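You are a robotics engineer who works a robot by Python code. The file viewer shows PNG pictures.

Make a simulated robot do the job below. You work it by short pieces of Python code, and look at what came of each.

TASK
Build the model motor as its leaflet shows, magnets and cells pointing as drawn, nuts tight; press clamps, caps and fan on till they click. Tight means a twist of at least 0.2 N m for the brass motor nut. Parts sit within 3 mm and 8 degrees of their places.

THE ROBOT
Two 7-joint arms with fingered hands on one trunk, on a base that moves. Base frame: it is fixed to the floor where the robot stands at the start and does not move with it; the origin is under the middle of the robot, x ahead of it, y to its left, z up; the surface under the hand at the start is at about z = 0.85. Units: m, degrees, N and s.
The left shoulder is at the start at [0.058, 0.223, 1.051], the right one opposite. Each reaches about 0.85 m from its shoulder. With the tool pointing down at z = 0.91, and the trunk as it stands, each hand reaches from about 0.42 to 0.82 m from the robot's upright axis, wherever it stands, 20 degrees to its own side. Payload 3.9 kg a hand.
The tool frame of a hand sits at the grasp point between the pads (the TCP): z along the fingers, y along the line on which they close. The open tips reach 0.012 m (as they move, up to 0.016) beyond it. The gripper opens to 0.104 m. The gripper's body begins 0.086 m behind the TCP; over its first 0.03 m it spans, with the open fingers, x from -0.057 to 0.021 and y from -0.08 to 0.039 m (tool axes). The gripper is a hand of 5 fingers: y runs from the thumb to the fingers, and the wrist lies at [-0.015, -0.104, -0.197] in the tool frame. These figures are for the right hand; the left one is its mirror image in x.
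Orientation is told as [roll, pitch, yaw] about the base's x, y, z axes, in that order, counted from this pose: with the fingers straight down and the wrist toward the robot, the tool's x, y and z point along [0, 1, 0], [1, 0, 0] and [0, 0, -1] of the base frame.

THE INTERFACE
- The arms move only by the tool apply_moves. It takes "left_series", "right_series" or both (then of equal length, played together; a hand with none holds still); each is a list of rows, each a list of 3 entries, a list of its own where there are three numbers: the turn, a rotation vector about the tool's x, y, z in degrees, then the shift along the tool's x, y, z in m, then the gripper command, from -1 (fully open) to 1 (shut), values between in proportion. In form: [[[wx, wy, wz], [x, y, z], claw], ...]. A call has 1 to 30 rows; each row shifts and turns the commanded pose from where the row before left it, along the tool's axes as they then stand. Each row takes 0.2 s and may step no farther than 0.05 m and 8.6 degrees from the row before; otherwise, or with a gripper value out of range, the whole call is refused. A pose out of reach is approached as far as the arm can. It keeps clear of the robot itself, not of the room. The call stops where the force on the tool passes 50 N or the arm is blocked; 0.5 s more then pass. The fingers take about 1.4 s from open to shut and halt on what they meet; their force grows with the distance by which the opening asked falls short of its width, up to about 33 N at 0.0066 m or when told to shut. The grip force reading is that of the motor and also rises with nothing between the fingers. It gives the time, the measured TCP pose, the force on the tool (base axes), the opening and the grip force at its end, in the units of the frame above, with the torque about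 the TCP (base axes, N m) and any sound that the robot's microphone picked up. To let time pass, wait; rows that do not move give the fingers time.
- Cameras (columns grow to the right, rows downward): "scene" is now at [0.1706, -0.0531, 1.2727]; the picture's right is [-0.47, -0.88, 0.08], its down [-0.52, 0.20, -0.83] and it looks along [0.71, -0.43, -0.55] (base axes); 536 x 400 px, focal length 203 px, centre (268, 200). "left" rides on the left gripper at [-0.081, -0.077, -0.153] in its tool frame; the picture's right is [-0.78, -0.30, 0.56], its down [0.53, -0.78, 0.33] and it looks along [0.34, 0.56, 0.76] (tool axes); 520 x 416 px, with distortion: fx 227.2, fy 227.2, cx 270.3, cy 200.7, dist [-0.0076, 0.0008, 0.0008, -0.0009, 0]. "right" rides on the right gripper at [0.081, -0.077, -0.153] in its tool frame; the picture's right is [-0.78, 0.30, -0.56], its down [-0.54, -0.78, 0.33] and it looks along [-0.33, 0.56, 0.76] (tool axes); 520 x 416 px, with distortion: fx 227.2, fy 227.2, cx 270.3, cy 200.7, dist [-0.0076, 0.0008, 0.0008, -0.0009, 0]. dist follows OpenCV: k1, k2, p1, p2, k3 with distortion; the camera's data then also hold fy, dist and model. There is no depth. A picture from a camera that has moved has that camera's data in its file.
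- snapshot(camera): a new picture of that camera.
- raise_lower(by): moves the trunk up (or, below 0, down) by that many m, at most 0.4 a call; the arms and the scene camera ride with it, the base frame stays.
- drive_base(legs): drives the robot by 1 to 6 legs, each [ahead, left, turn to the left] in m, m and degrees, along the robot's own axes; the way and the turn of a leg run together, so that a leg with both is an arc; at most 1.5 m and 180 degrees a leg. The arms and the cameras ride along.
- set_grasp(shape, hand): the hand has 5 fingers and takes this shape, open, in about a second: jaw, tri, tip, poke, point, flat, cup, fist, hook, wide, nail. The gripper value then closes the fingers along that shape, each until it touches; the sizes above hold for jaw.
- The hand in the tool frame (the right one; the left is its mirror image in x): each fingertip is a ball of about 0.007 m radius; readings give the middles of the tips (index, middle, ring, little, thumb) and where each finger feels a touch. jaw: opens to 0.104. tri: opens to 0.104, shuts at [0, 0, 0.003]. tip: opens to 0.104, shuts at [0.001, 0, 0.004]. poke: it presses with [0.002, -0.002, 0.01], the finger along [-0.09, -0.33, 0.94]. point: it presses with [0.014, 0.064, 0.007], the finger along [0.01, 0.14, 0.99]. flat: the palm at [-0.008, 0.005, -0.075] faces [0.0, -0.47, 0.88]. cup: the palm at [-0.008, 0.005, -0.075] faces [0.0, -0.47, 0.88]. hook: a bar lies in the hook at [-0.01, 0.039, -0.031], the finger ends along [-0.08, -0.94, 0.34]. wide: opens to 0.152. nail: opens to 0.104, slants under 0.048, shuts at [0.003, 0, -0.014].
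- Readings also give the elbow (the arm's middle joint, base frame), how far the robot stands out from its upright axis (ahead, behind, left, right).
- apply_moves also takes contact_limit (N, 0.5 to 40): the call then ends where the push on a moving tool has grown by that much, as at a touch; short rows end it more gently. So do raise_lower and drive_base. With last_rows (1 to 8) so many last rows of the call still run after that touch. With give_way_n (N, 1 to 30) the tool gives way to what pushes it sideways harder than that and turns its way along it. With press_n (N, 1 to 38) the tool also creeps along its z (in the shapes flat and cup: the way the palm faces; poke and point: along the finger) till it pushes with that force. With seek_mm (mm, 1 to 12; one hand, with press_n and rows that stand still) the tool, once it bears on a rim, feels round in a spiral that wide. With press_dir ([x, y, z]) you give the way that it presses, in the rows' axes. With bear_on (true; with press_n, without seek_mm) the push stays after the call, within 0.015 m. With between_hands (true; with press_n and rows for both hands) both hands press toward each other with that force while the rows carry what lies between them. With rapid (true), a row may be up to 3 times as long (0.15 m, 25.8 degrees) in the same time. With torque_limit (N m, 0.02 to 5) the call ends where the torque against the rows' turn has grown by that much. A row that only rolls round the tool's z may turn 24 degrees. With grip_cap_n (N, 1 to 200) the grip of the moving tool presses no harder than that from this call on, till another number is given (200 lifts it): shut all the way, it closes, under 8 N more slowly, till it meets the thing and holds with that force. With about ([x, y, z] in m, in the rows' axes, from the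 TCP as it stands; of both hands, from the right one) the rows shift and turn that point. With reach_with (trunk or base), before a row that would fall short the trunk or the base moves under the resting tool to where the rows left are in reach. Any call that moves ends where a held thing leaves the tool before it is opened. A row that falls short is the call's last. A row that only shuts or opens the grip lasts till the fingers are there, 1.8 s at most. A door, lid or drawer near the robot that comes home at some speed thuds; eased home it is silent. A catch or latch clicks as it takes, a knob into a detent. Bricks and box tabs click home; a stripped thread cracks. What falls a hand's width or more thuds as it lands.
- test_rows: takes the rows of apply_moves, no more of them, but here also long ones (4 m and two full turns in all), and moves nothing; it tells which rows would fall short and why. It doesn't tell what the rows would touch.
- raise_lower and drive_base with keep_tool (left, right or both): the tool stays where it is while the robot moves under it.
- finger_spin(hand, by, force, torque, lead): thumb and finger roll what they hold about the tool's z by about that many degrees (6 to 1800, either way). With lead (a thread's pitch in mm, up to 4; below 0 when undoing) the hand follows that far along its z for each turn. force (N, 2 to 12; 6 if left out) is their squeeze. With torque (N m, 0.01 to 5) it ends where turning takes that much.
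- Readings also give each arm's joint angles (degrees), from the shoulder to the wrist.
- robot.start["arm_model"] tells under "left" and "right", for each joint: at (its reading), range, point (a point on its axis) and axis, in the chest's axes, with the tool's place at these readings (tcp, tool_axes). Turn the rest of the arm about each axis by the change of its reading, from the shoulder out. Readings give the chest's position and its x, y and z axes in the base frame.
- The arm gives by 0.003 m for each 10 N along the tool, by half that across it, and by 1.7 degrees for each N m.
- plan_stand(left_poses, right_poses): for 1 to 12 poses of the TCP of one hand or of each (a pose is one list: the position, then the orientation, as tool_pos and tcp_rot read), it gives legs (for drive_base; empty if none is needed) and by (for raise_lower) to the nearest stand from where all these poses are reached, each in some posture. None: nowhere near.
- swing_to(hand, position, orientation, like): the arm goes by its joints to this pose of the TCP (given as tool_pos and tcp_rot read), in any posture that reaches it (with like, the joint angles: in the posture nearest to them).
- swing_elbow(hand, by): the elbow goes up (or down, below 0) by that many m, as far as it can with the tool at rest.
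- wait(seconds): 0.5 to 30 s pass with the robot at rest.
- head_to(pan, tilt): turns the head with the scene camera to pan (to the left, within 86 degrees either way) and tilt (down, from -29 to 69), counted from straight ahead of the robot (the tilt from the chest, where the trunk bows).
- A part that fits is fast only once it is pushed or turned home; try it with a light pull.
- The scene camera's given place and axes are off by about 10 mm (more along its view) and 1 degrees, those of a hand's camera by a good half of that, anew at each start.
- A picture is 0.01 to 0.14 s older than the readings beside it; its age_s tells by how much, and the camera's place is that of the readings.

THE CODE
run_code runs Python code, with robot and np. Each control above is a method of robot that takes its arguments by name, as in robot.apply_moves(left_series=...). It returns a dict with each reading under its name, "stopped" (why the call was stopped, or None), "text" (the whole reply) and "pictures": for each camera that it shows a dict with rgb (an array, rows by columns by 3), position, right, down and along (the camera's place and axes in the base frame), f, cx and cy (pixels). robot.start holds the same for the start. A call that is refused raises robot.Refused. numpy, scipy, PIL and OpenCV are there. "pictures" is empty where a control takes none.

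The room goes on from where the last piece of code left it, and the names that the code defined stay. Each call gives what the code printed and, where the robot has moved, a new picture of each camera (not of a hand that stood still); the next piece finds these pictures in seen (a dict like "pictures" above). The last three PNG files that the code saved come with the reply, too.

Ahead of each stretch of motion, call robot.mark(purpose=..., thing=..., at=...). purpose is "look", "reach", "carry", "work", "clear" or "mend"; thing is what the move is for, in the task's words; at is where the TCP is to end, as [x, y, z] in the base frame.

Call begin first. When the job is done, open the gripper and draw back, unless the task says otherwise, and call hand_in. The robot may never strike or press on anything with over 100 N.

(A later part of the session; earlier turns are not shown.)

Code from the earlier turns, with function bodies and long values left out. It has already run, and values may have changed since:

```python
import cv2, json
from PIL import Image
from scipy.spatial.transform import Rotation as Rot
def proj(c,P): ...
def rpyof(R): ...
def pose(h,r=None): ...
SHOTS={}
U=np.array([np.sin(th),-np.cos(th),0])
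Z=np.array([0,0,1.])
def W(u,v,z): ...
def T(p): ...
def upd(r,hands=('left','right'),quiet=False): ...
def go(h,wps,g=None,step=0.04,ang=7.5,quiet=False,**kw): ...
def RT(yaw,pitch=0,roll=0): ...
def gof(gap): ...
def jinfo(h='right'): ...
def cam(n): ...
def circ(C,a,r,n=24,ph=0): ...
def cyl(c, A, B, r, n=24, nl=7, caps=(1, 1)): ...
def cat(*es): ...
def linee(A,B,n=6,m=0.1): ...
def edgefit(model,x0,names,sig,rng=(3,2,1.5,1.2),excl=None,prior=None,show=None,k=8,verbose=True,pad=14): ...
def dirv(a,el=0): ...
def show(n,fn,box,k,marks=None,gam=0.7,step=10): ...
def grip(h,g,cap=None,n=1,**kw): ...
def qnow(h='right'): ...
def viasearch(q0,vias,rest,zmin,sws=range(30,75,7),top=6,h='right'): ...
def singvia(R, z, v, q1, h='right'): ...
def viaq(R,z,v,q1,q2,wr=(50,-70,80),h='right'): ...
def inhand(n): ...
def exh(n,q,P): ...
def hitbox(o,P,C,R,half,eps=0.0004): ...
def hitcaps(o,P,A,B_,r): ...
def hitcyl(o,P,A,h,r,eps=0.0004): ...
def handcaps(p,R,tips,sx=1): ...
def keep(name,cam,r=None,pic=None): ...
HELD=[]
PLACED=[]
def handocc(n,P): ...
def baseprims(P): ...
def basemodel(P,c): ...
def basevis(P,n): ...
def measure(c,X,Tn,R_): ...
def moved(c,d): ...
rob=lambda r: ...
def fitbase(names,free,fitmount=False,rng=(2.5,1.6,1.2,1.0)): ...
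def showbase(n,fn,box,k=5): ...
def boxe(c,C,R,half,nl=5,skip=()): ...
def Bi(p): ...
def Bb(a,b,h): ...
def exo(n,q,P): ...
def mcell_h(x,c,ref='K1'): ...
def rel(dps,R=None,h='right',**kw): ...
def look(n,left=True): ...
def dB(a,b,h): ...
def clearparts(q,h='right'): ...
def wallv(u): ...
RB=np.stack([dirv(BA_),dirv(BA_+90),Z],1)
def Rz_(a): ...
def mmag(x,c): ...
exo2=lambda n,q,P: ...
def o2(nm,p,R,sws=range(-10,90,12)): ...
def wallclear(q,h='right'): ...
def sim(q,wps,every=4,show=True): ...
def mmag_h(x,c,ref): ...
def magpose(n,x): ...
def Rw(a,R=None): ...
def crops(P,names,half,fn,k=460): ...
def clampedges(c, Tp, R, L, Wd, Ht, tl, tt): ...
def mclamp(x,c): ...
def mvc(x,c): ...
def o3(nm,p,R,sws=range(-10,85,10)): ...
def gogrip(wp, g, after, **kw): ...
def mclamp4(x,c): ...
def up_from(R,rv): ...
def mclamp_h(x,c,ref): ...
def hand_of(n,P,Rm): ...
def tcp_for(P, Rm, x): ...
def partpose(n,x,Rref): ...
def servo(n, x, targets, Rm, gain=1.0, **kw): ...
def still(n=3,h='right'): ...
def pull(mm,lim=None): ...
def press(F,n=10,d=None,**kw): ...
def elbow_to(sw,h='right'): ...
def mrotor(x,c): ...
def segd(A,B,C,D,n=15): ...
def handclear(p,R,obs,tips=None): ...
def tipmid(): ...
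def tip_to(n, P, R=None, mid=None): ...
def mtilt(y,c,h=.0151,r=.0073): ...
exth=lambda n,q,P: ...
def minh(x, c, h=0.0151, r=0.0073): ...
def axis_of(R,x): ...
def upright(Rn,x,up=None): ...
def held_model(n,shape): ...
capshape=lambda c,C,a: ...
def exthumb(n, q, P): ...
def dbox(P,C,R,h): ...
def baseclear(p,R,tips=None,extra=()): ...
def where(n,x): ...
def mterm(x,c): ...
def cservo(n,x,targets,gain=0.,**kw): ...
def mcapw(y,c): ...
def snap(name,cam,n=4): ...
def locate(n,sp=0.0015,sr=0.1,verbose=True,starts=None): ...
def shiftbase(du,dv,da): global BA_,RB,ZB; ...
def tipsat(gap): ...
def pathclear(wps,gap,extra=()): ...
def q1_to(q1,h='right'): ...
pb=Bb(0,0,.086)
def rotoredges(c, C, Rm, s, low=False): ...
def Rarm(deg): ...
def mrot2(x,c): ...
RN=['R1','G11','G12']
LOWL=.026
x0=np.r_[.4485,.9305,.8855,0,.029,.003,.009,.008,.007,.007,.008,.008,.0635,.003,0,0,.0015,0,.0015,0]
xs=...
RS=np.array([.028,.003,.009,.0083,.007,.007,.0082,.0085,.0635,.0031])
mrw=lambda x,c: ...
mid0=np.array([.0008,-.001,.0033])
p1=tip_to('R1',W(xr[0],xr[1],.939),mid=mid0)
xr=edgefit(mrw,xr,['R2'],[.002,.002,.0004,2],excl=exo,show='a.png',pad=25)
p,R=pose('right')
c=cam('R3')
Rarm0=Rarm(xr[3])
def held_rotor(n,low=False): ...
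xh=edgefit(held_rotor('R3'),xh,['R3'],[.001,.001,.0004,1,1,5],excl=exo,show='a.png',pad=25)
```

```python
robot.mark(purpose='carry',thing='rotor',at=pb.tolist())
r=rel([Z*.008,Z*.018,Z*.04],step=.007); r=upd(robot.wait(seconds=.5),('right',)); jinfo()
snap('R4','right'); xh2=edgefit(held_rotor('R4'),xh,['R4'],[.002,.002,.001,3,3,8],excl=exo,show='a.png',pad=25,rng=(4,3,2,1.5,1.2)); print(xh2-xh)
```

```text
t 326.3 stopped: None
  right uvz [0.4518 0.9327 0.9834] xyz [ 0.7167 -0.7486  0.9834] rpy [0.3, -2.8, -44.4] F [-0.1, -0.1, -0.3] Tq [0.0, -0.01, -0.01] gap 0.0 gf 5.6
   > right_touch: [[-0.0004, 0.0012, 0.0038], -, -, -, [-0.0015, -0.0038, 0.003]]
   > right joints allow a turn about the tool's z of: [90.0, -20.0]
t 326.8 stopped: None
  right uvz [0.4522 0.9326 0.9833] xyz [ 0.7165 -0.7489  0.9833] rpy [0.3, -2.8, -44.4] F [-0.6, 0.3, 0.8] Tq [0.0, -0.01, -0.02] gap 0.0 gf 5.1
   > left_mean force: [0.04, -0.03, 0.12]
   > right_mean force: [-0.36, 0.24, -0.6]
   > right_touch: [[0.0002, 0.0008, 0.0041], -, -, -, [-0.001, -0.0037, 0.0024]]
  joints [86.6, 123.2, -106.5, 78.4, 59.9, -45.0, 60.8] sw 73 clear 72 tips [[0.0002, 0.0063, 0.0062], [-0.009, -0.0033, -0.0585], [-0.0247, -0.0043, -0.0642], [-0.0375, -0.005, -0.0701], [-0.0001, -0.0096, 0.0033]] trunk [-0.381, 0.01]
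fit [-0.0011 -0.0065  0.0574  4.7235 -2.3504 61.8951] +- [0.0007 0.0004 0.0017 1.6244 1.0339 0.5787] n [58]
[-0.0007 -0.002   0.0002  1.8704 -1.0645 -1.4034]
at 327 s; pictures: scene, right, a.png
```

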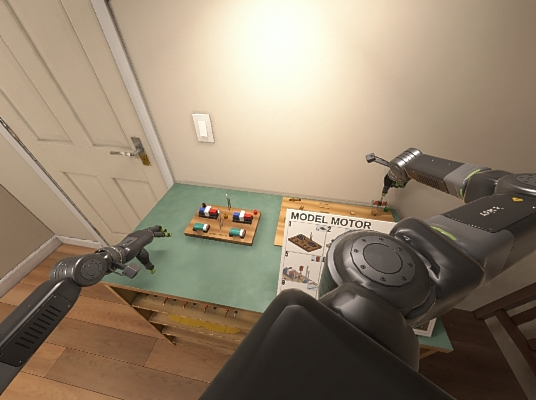

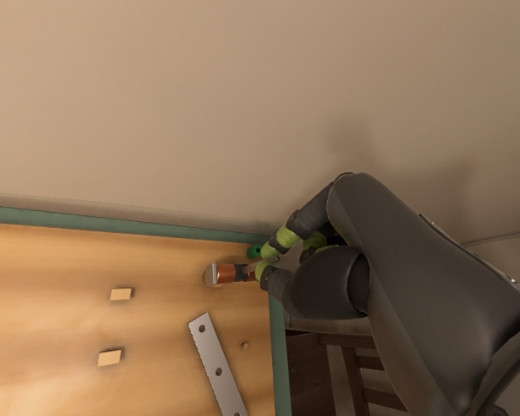

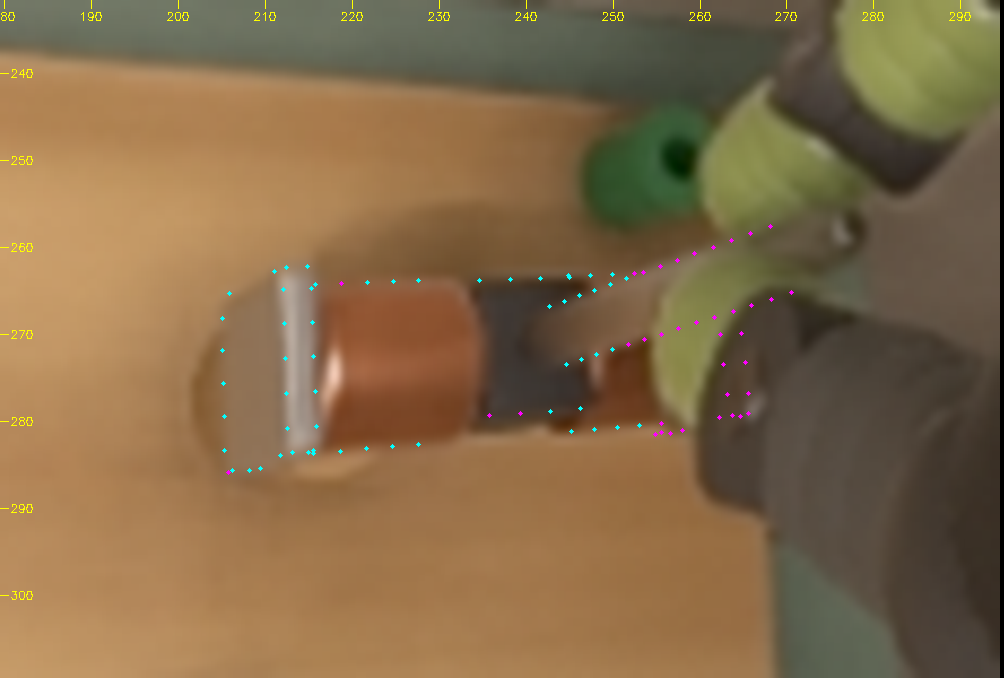

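```python
xh=xh2; ph,Rp=tcp_for(Bb(0,0,.026+.030),RB,xh); print(T(ph),rpyof(Rp))
up=Rp.T@Z; HELD[:]=[(xh[:3]+up*.063,xh[:3]-up*.026,.004),(xh[:3]+Rp.T@RB[:,0]*.024,xh[:3]-Rp.T@RB[:,0]*.024,.012)]
wpB=[(W(.40,.915,1.01),RT(-20,-4,0)),(W(.28,.88,1.025),RT(-14,-4,0)),(W(.08,.81,1.03),RT(-8,-4,0)),(W(-.05,.777,1.025),RT(-12,-4,0)),(ph+Z*.03+U*.03,RT(-18,-4,0)),(ph+Z*.012,Rp)]
sim(qnow(),wpB+[(ph-Z*.03,Rp)],40)
go('right',wpB,step=.026); go('right',[(ph,Rp)],step=.006); jinfo()
look('R5'); xh2=edgefit(held_rotor('R5',True),xh,['R5','R5l'],[.003,.003,.001,3,3,8],excl=exo,show='a.png',pad=15,rng=(4,3,2,1.5,1.2)); print(xh2-xh); partpose('R5',xh2,RB)
```

```text
[-0.1639  0.7757  0.9864] [ -0.3962  -5.0074 -47.549 ]
   [-0.164  0.776  0.956] yaw  -27 [ 79  44 -94  74  50 -99 122] sw 85 leaf 50 wall 170
   err 0.0001 min leaf 50 wall 27 margin 12 end [ 79  44 -94  74  50 -99 122] sw 85
t 332.7 stopped: None
  right uvz [-0.1654  0.7769  0.995 ] xyz [ 0.7858 -0.1158  0.995 ] rpy [-0.5, -4.9, -47.5] F [0.8, -0.6, -1.3] Tq [0.0, 0.03, 0.0] gap 0.0 gf 5.7
   > right_touch: [[0.0001, 0.0018, 0.0043], -, -, -, [-0.0018, -0.0045, 0.0032]]
   > right joints allow a turn about the tool's z of: [60.0, -190.0]
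t 334.3 stopped: None
  right uvz [-0.1626  0.7745  0.9868] xyz [ 0.7826 -0.1176  0.9868] rpy [-0.6, -4.8, -47.5] F [-0.2, -0.1, -0.6] Tq [0.04, -0.01, -0.02] gap 0.0 gf 6.0
   > right_touch: [[0.0002, 0.0008, 0.0038], -, -, -, [-0.001, -0.0041, 0.0032]]
   > right joints allow a turn about the tool's z of: [70.0, -190.0]
  joints [81.9, 46.2, -91.4, 78.5, 50.4, -104.5, 120.3] sw 88 clear 53 tips [[0.0002, 0.0063, 0.0062], [-0.009, -0.0033, -0.0585], [-0.0252, -0.0055, -0.0658], [-0.0375, -0.005, -0.0701], [-0.0001, -0.0096, 0.0033]] trunk [-0.375, 0.016]
  locate R5 rot [-0.    0.03  0.23] shift mm [-1.1   0.81 -0.38] n 246 score 178 med|r| 0.22
  locate R5l rot [-0.04  0.06  0.07] shift mm [-0.18  0.77 -0.15] n 264 score 174 med|r| 0.25
fit [-0.0013 -0.007   0.0554  5.0926 -4.4935 61.7441] +- [0.0001 0.0002 0.0002 0.5818 0.5914 0.4899] n [60, 96]
[-0.0002 -0.0004 -0.0019  0.3691 -2.1431 -0.151 ]
  part at [ 0.2 -1.3 57.9] mm, turned [-2.2 -0.8  0.3]
at 334 s; pictures: scene, right, a.png
```

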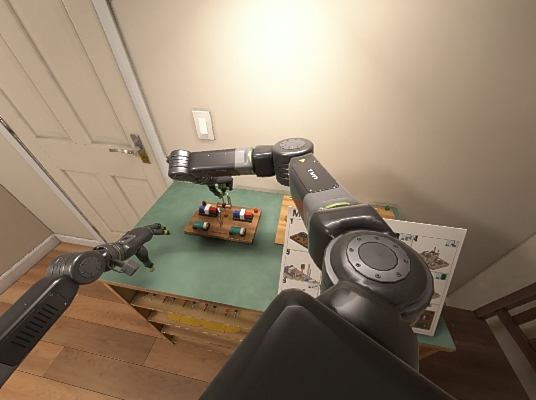

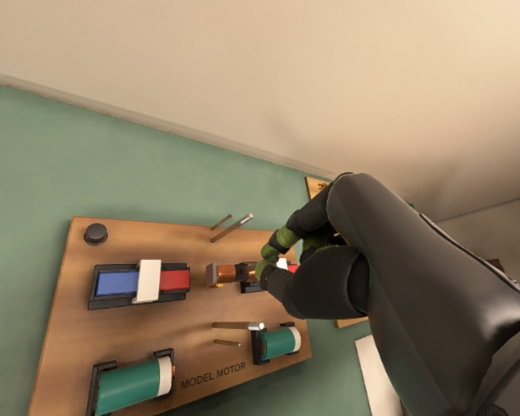

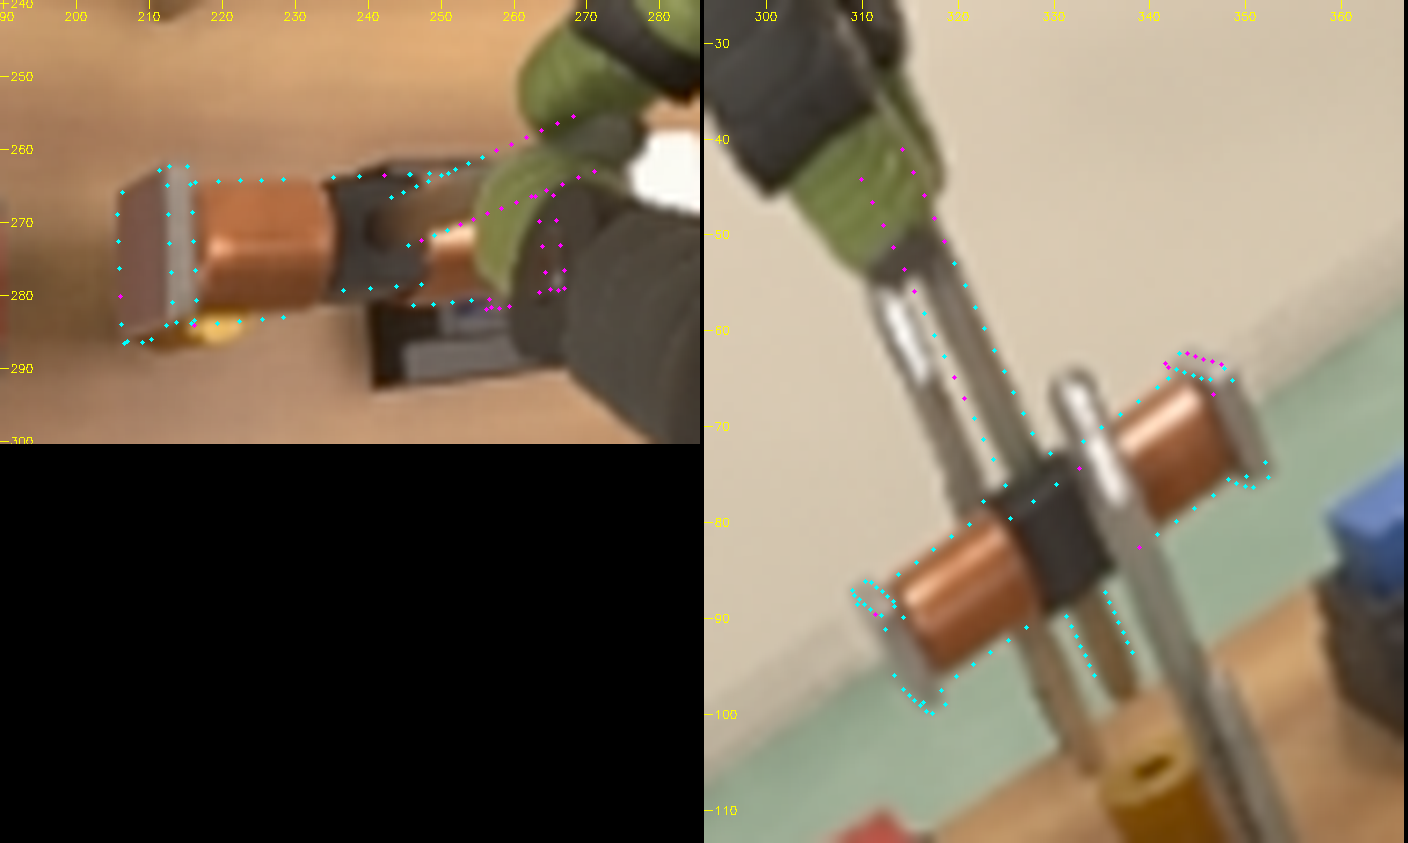

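```python
def shaft_at(x,z):
    u=up_from(np.eye(3),x[3:6])[:,2]; return x[:3]+u*(z-x[2])/u[2]
pri=lambda x:(shaft_at(x,.0035)[:2]-np.array([-.0003,-.0017]))/.00015
def rot_fit(n,x,sig=(.002,.002,.001,2,2,4),show='a.png'):
    x=edgefit(held_rotor(n,True),x,[n,n+'l'],sig,excl=exo,show=show,pad=15,prior=pri); C,Rm=partpose(n,x,RB); print('  low end',(1e3*Bi(C-Rm[:,2]*LOWL)).round(1),'pinch',(1e3*shaft_at(x,.0035)).round(1)); return x
print(shaft_at(xh2,.0035),shaft_at(xh,.0035))
xh=rot_fit('R5',xh2)
c=cam('R5l'); C,Rm=partpose('R5',xh,RB)
for L in (.024,.026,.028): print(L,proj(c,C-Rm[:,2]*L))
print(proj(c,Bb(0,0,.0162)))
```

```text
[-0.0003 -0.0012  0.0035] [-0.0015 -0.0018  0.0035]
fit [-0.0013 -0.0069  0.0554  4.6535 -4.1348 61.8796] +- [0.0001 0.0002 0.0002 0.3493 0.3756 0.4942] n [57, 98]
  part at [ 0.2 -1.3 57.9] mm, turned [-1.7 -1.   0.2]
  low end [ 0.6 -2.1 31.9] pinch [-0.3 -1.6  3.5]
  part at [ 0.2 -1.3 57.9] mm, turned [-1.7 -1.   0.2]
0.024 [[336.7845  96.0164]]
0.026 [[337.3254  97.1839]]
0.028 [[337.8628  98.3438]]
[[340.3174 105.9525]]
at 334 s; pictures: a.png
```

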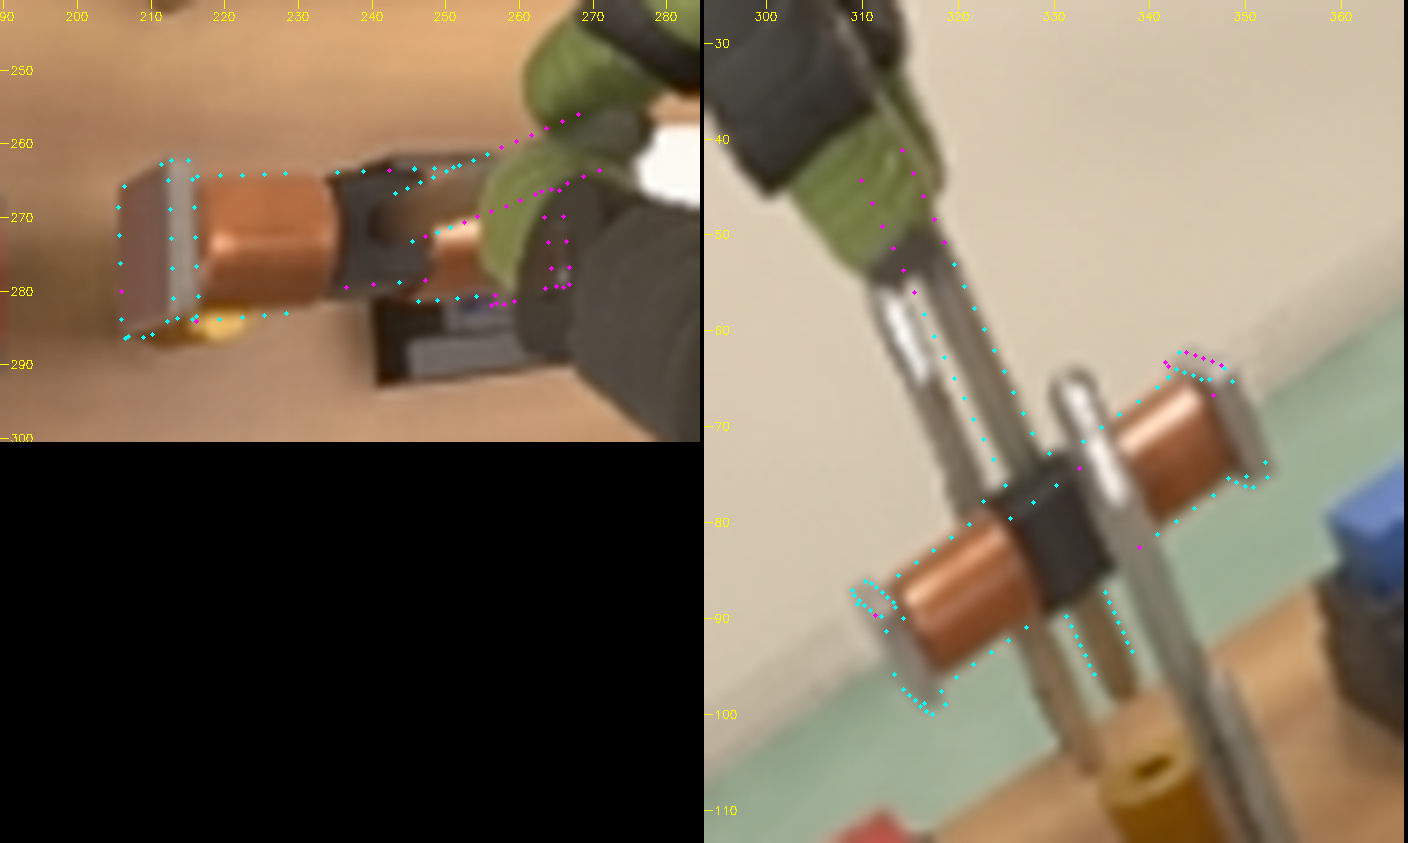

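```python
LOWL=.027
servo('R5',xh,[Bb(0,0,.046)],RB,1.0,step=.004,contact_limit=2)
look('R6'); xh=rot_fit('R6',xh,(.001,.001,.001,1,1,3))
```

```text
t 335.6 stopped: None
  right uvz [-0.1605  0.7737  0.9755] xyz [ 0.7811 -0.1192  0.9755] rpy [1.2, -6.1, -47.8] F [-0.2, -0.3, 0.1] Tq [0.01, -0.01, -0.03] gap 0.0 gf 5.7
   > right_touch: [[0.0003, 0.0023, 0.0042], -, -, -, [-0.0014, -0.0041, 0.0026]]
   > right joints allow a turn about the tool's z of: [70.0, -200.0]
  locate R6 rot [-0.02  0.08  0.16] shift mm [-1.3   0.37 -1.6 ] n 252 score 183 med|r| 0.25
  locate R6l rot [-0.02  0.04  0.08] shift mm [-0.23  0.84 -0.05] n 270 score 175 med|r| 0.25
fit [ 0.0002 -0.0072  0.0549  5.7245 -2.9796 62.4041] +- [0.0002 0.0002 0.0003 0.3497 0.3706 0.5135] n [62, 99]
  part at [-0.4 -0.3 45.8] mm, turned [ 0.7  1.4 -0.5]
  low end [-1.1 -0.  18.8] pinch [-0.2 -1.7  3.5]
at 336 s; pictures: scene, right, a.png
```

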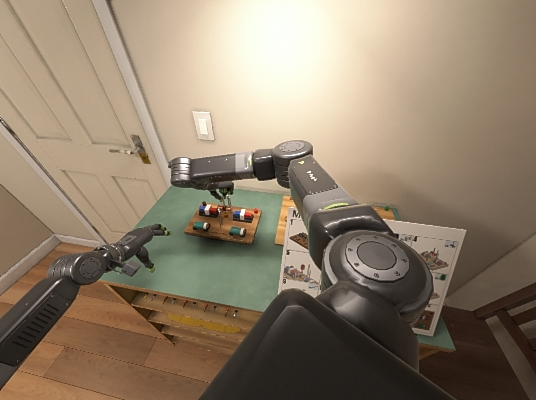

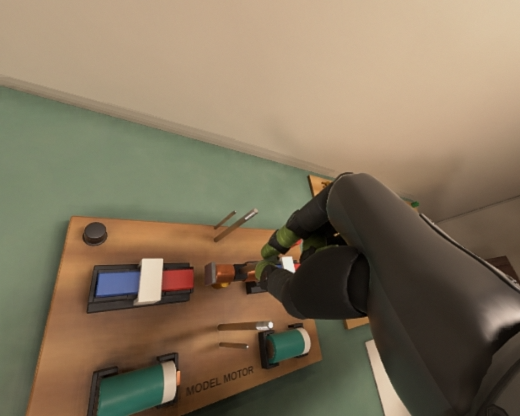

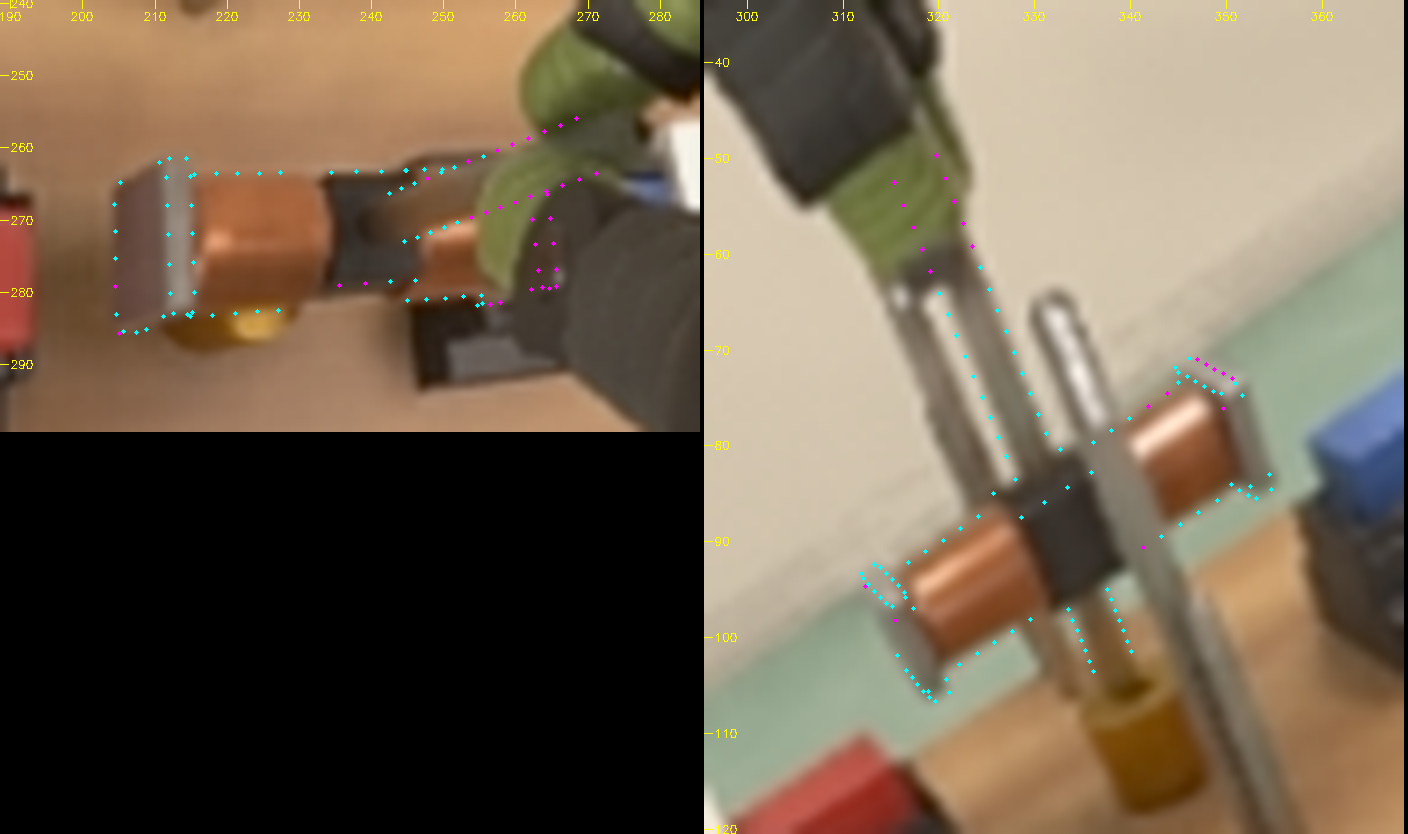

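```python
r=rel([dB(1.0,0,-.5),dB(1.0,0,-6),dB(-.3,.6,-12),dB(-.8,.9,-23)],step=.003,contact_limit=2.5)
look('R7'); x0=xh.copy(); xh=rot_fit('R7',xh,(.002,.002,.002,2,2,4)); print((xh-x0).round(4))
```

```text
t 338.1 stopped: stopped in row 10 (right hand): the force on the tool changed by as much as was asked; the commanded pose now lies on the row's line, as far along as the tool got
  right uvz [-0.1635  0.775   0.9572] xyz [ 0.7834 -0.1169  0.9572] rpy [1.2, -6.0, -47.8] F [-0.4, -0.1, 0.5] Tq [-0.03, 0.0, 0.01] gap 0.0 gf 6.1
   > right_touch: [[-0.0003, 0.0019, 0.0034], -, -, -, [-0.0001, -0.005, 0.0035]]
   > right joints allow a turn about the tool's z of: [70.0, -200.0]
   > stopped in row 10 (right hand): the force on the tool changed by as much as was asked; the commanded pose now lies on the row's line, as far along as the tool got
  locate R7 rot [-0.05  0.06  0.16] shift mm [ 0.26  0.9  -1.28] n 247 score 175 med|r| 0.23
  locate R7l rot [-0.    0.04  0.05] shift mm [-0.34  0.82 -0.3 ] n 240 score 156 med|r| 0.25
fit [-0.0016 -0.0076  0.0553  5.1803 -4.7736 62.822 ] +- [0.0002 0.0002 0.0003 0.3956 0.4027 0.5393] n [57, 87]
  part at [-0.4  0.4 27.3] mm, turned [-0.6  0.1 -1. ]
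  low end [-0.4  0.1  0.3] pinch [-0.4 -1.7  3.5]
[-0.0018 -0.0004  0.0004 -0.5442 -1.794   0.418 ]
at 338 s; pictures: scene, right, a.png
```

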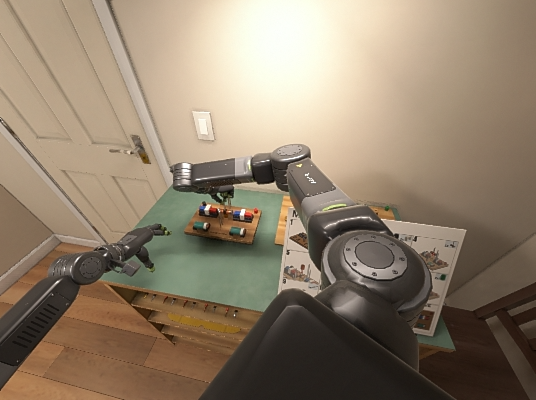

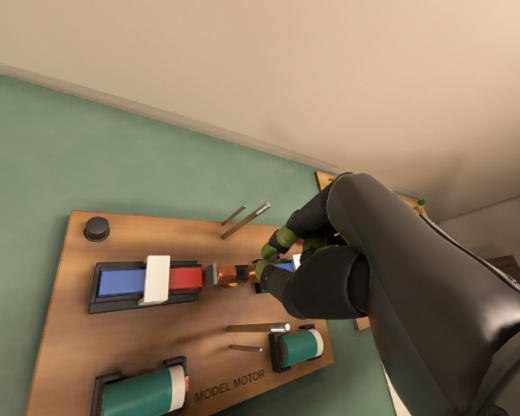

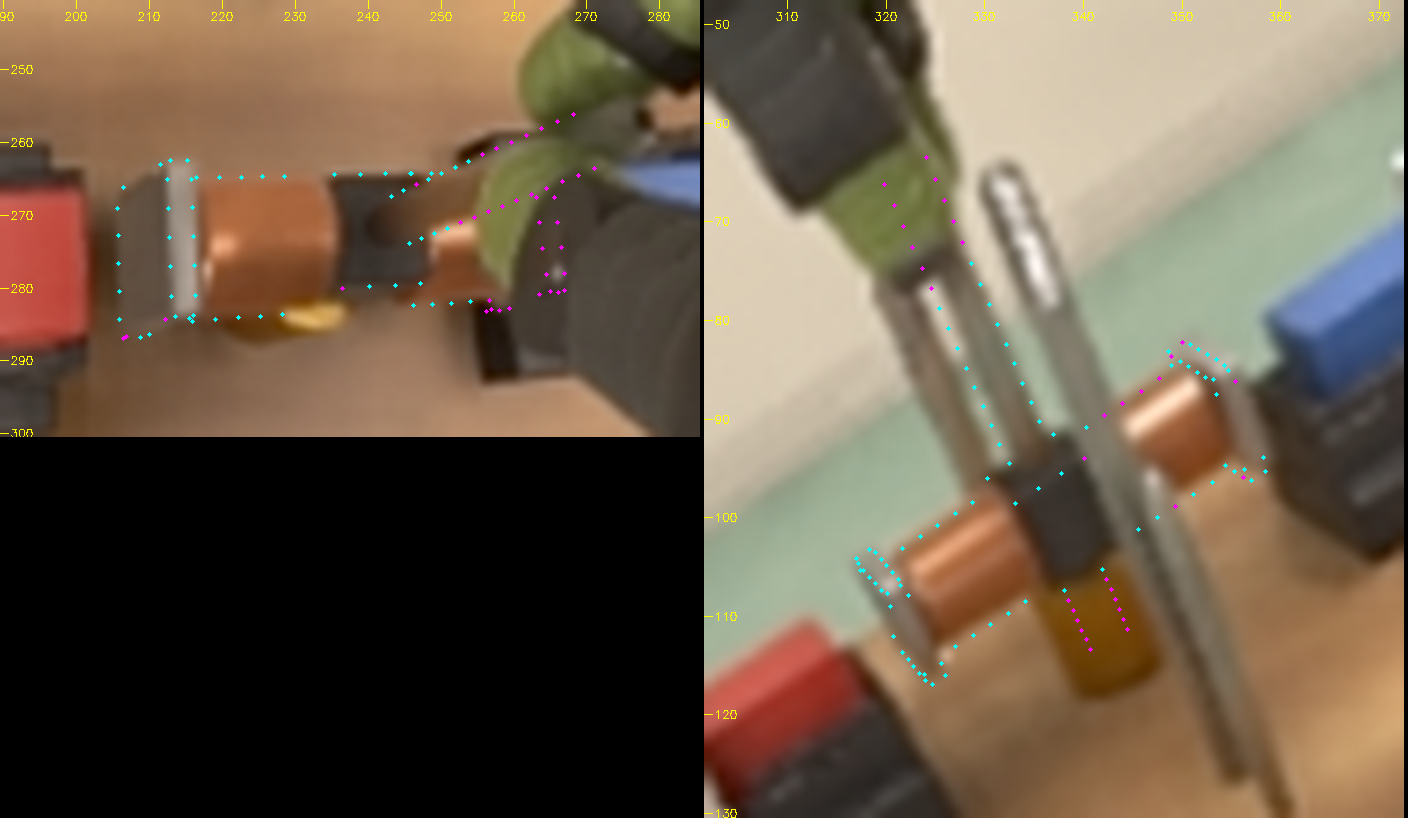

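```python
robot.mark(purpose='clear',thing='rotor',at=Bb(0,0,.13).tolist())
HELD[:]=[]; grip('right',gof(.018)); rel([Z*.012,Z*.035],step=.012); jinfo()
look('R8')
def mrb(x,c):
    Rm=RB@Rot.from_rotvec([x[3],x[4],0],degrees=True).as_matrix()@Rot.from_euler('z',x[5],degrees=True).as_matrix()
    return rotoredges(c,Bb(*x[:3]),Rm,RS)
prb=lambda x:np.array([x[0]-.019*np.radians(x[4]),x[1]+.019*np.radians(x[3])])/.0003
xb=edgefit(mrb,[0,0,.0272,0,0,0],['R8','R8l'],[.001,.001,.001,2,2,5],excl=exo,prior=prb,show='a.png',pad=12)
def shafttop(x,h=.0635): return Bb(*x[:3])+RB@Rot.from_rotvec([x[3],x[4],0],degrees=True).apply([0,0,h])
print('top',(1e3*Bi(shafttop(xb))).round(1))
```

```text
t 339.9 stopped: None
  right uvz [-0.1635  0.775   0.9571] xyz [ 0.7834 -0.1169  0.9571] rpy [1.2, -6.1, -47.8] F [0.3, -0.6, 0.7] Tq [0.0, 0.02, 0.0] gap 0.019 gf 0.1
   > left_mean force: [0.01, -0.06, 0.1]
   > right_mean force: [0.08, -0.11, 0.2]
   > right joints allow a turn about the tool's z of: [70.0, -200.0]
  tips [[0.0006, 0.0156, 0.0042], [-0.0083, -0.0033, -0.0478], [-0.0254, -0.0067, -0.0562], [-0.0364, -0.008, -0.0628], [-0.0006, -0.0164, 0.003]]
t 341.4 stopped: None
  right uvz [-0.1622  0.775   0.9921] xyz [ 0.7829 -0.1181  0.9921] rpy [1.0, -6.0, -47.8] F [-0.9, -0.1, 0.0] Tq [0.01, 0.0, 0.01] gap 0.019 gf 0.0
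   > right joints allow a turn about the tool's z of: [70.0, -200.0]
  joints [81.4, 46.5, -91.1, 79.9, 48.7, -105.0, 122.0] sw 88 clear 55 tips [[0.0006, 0.0156, 0.0042], [-0.0085, -0.0041, -0.0463], [-0.0254, -0.0067, -0.0562], [-0.0364, -0.008, -0.0628], [-0.0006, -0.0164, 0.003]] trunk [-0.374, 0.018]
  locate R8 rot [-0.    0.03  0.1 ] shift mm [-1.05  0.86 -1.73] n 273 score 199 med|r| 0.24
  locate R8l rot [-0.03  0.06  0.09] shift mm [-0.06  0.87 -0.07] n 270 score 174 med|r| 0.26
fit [-0.0002  0.0001  0.0281 -0.1804 -0.777  -1.2068] +- [0.0002 0.0002 0.0003 0.3383 0.4476 0.4601] n [87, 91]
top [-1.1  0.3 91.6]
at 341 s; pictures: scene, right, a.png
```

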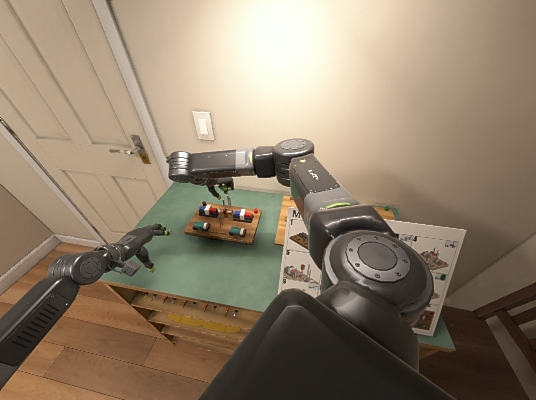

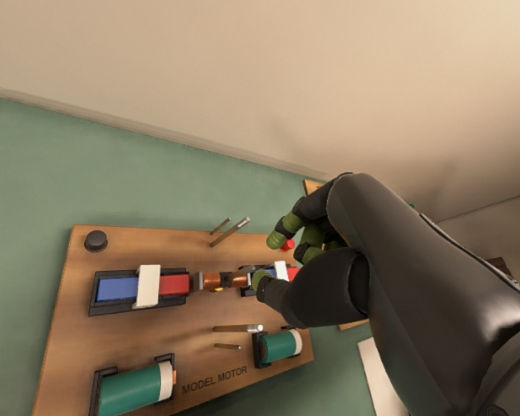

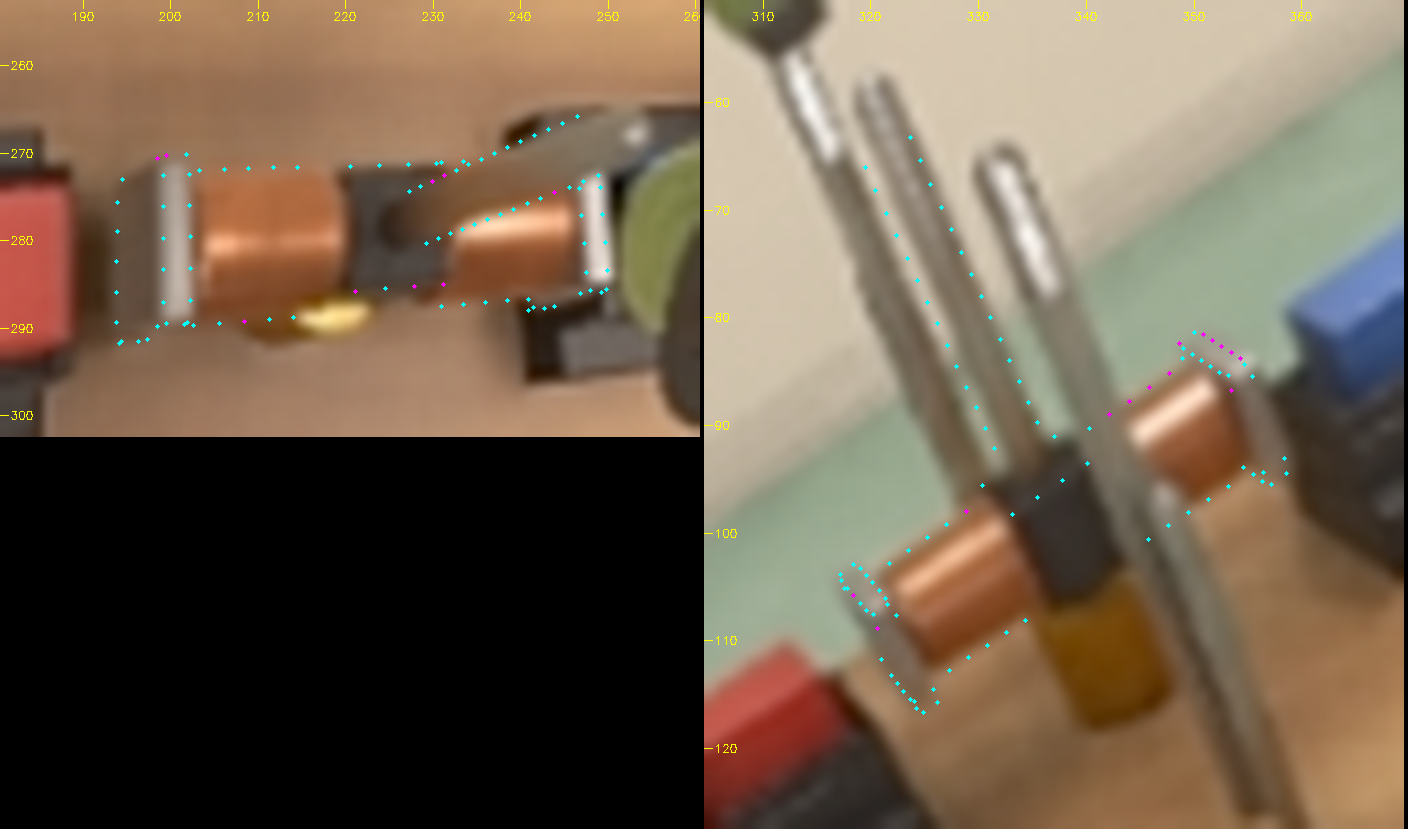

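```python
PLACED.append(('box',Bb(0,0,.0275),RB,np.array([.028,.009,.0085]))); PLACED.append(('cyl',Bb(0,0,.035),.057,.003))
def views(P,k=6):
    good=[]
    for n,s in SHOTS.items():
        if s['cam']!='right' or n[0]=='L': continue
        c=cam(n); d=(P-c['position'])@c['along']
        if d<.05: continue
        q=proj(c,P)[0]
        if 15<q[0]<505 and 15<q[1]<401 and not handocc(n,P[None])[0]: good.append((round(d,2),n))
    good.sort(); return [n for d,n in good[:k]]
P=W(.164,.8375,.872); v=views(P); print(v); crops(P,v,.02,'a.png')
for n in ('L1','L2','L3'): print(n,SHOTS[n]['cam'])
show('L3','b.png',(0,0,520,416),2.6,gam=1,step=40)
```

```text
['G7', 'G6', 'G2', 'G3', 'G1', 'G1b']
L1 right
L2 right
L3 right
at 341 s; pictures: a.png, b.png
```

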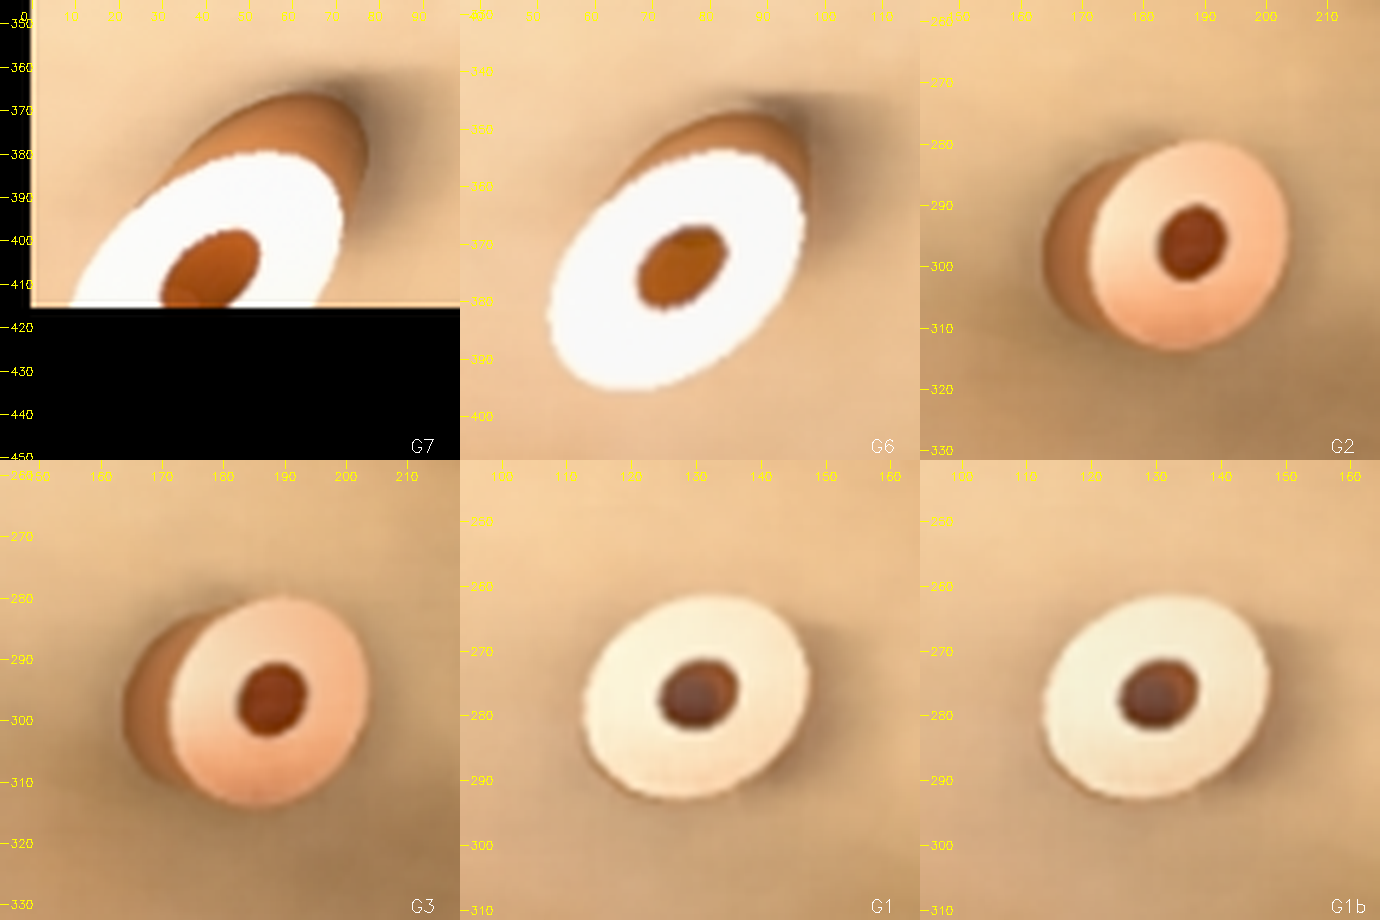

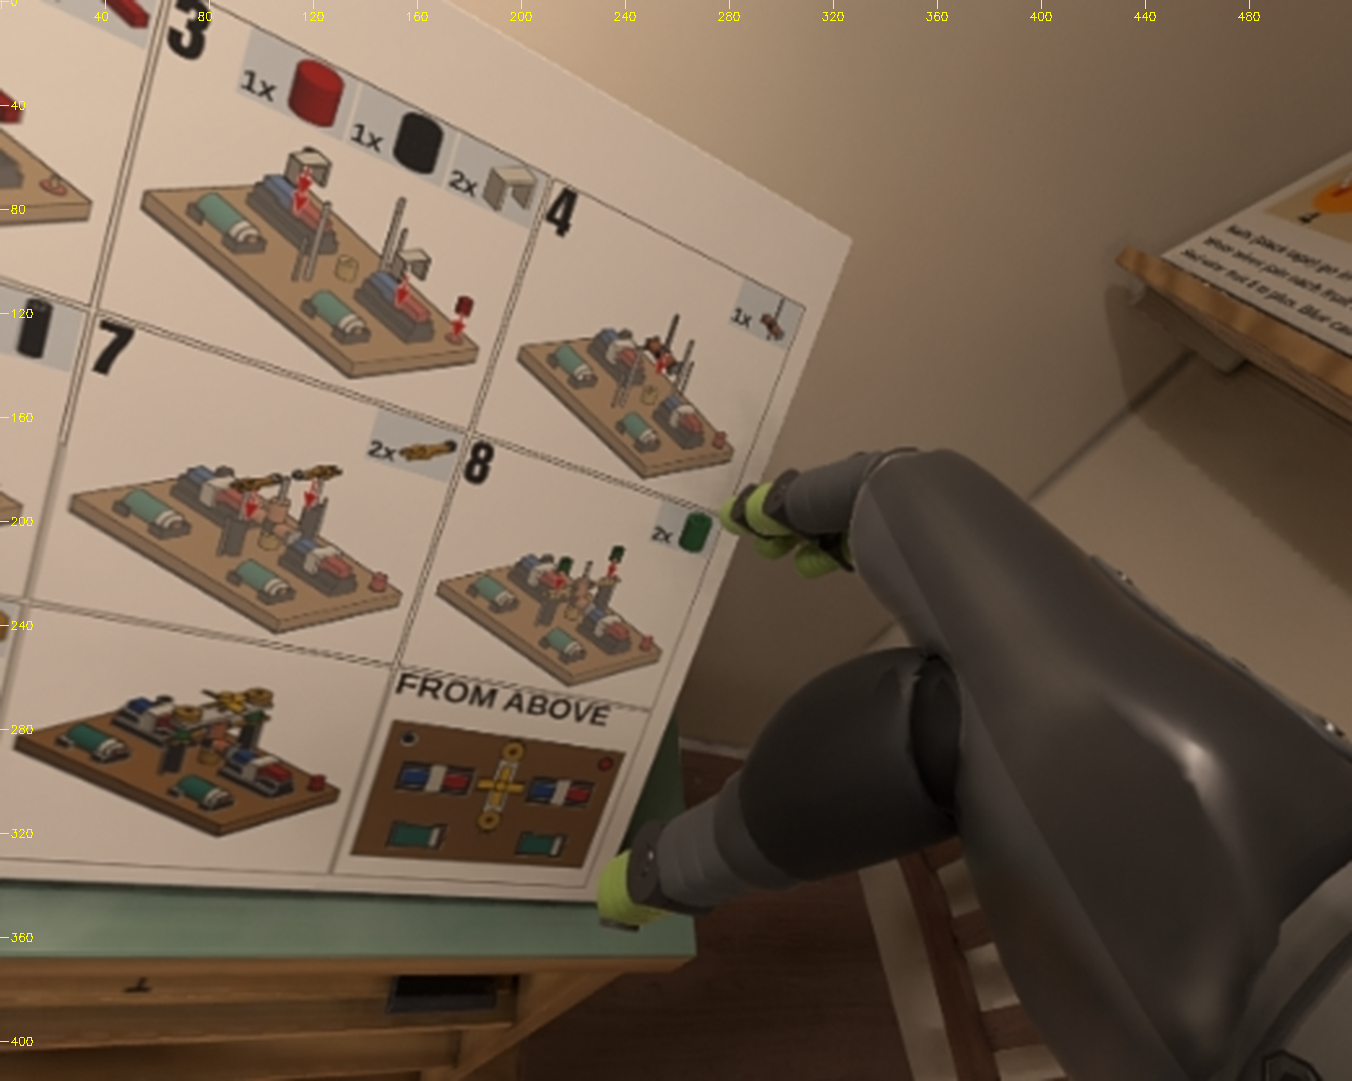

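```python
def tube(c,C,a,h,r,rb): 
    P,Tn=circ(C+a*h,a,rb,14); return cat(cyl(c,C,C+a*h,r,n=24,nl=max(4,int(h/.004))),(P,Tn,np.full(len(P),(c['position']-C-a*h)@a>0)))
mtube=lambda x,c: tube(c,W(x[0],x[1],x[2]-x[3]),Z,x[3],x[4],x[5])
xc=edgefit(mtube,[.164,.8375,.882,.0235,.0095,.0035],['G2','G6','G1','B0'],[.002,.002,.002,.002,.002,.001],show='a.png',excl=exo,k=6)
def drawhand(n,box,k):
    c=cam(n); s=SHOTS[n]; m=n[:-1] if s['cam']=='left' else n; im=np.array(show(n,None,box,k)).copy()
    for A,B_,r in handcaps(cam(m)['p'],cam(m)['R'],SHOTS[m]['tips'])[:15]:
        for P_ in (A,B_):
            q=proj(c,P_)[0]; rr=r*c['f']/((P_-c['position'])@c['along']); cv2.circle(im,(int((q[0]-box[0]+.5)*k),int((q[1]-box[1]+.5)*k)),int(rr*k),(255,0,255),1)
    return im
a=drawhand('A4l',(220,60,300,150),8); b=drawhand('A4',(240,200,360,335),8*90/135)
Image.fromarray(np.hstack([a[:700],b[:700]])).save('b.png')
```

```text
fit [0.164  0.837  0.8822 0.024  0.0091 0.0031] +- [0.     0.0001 0.0003 0.0013 0.     0.0001] n [32, 56, 54, 16]
at 341 s; pictures: a.png, b.png
```

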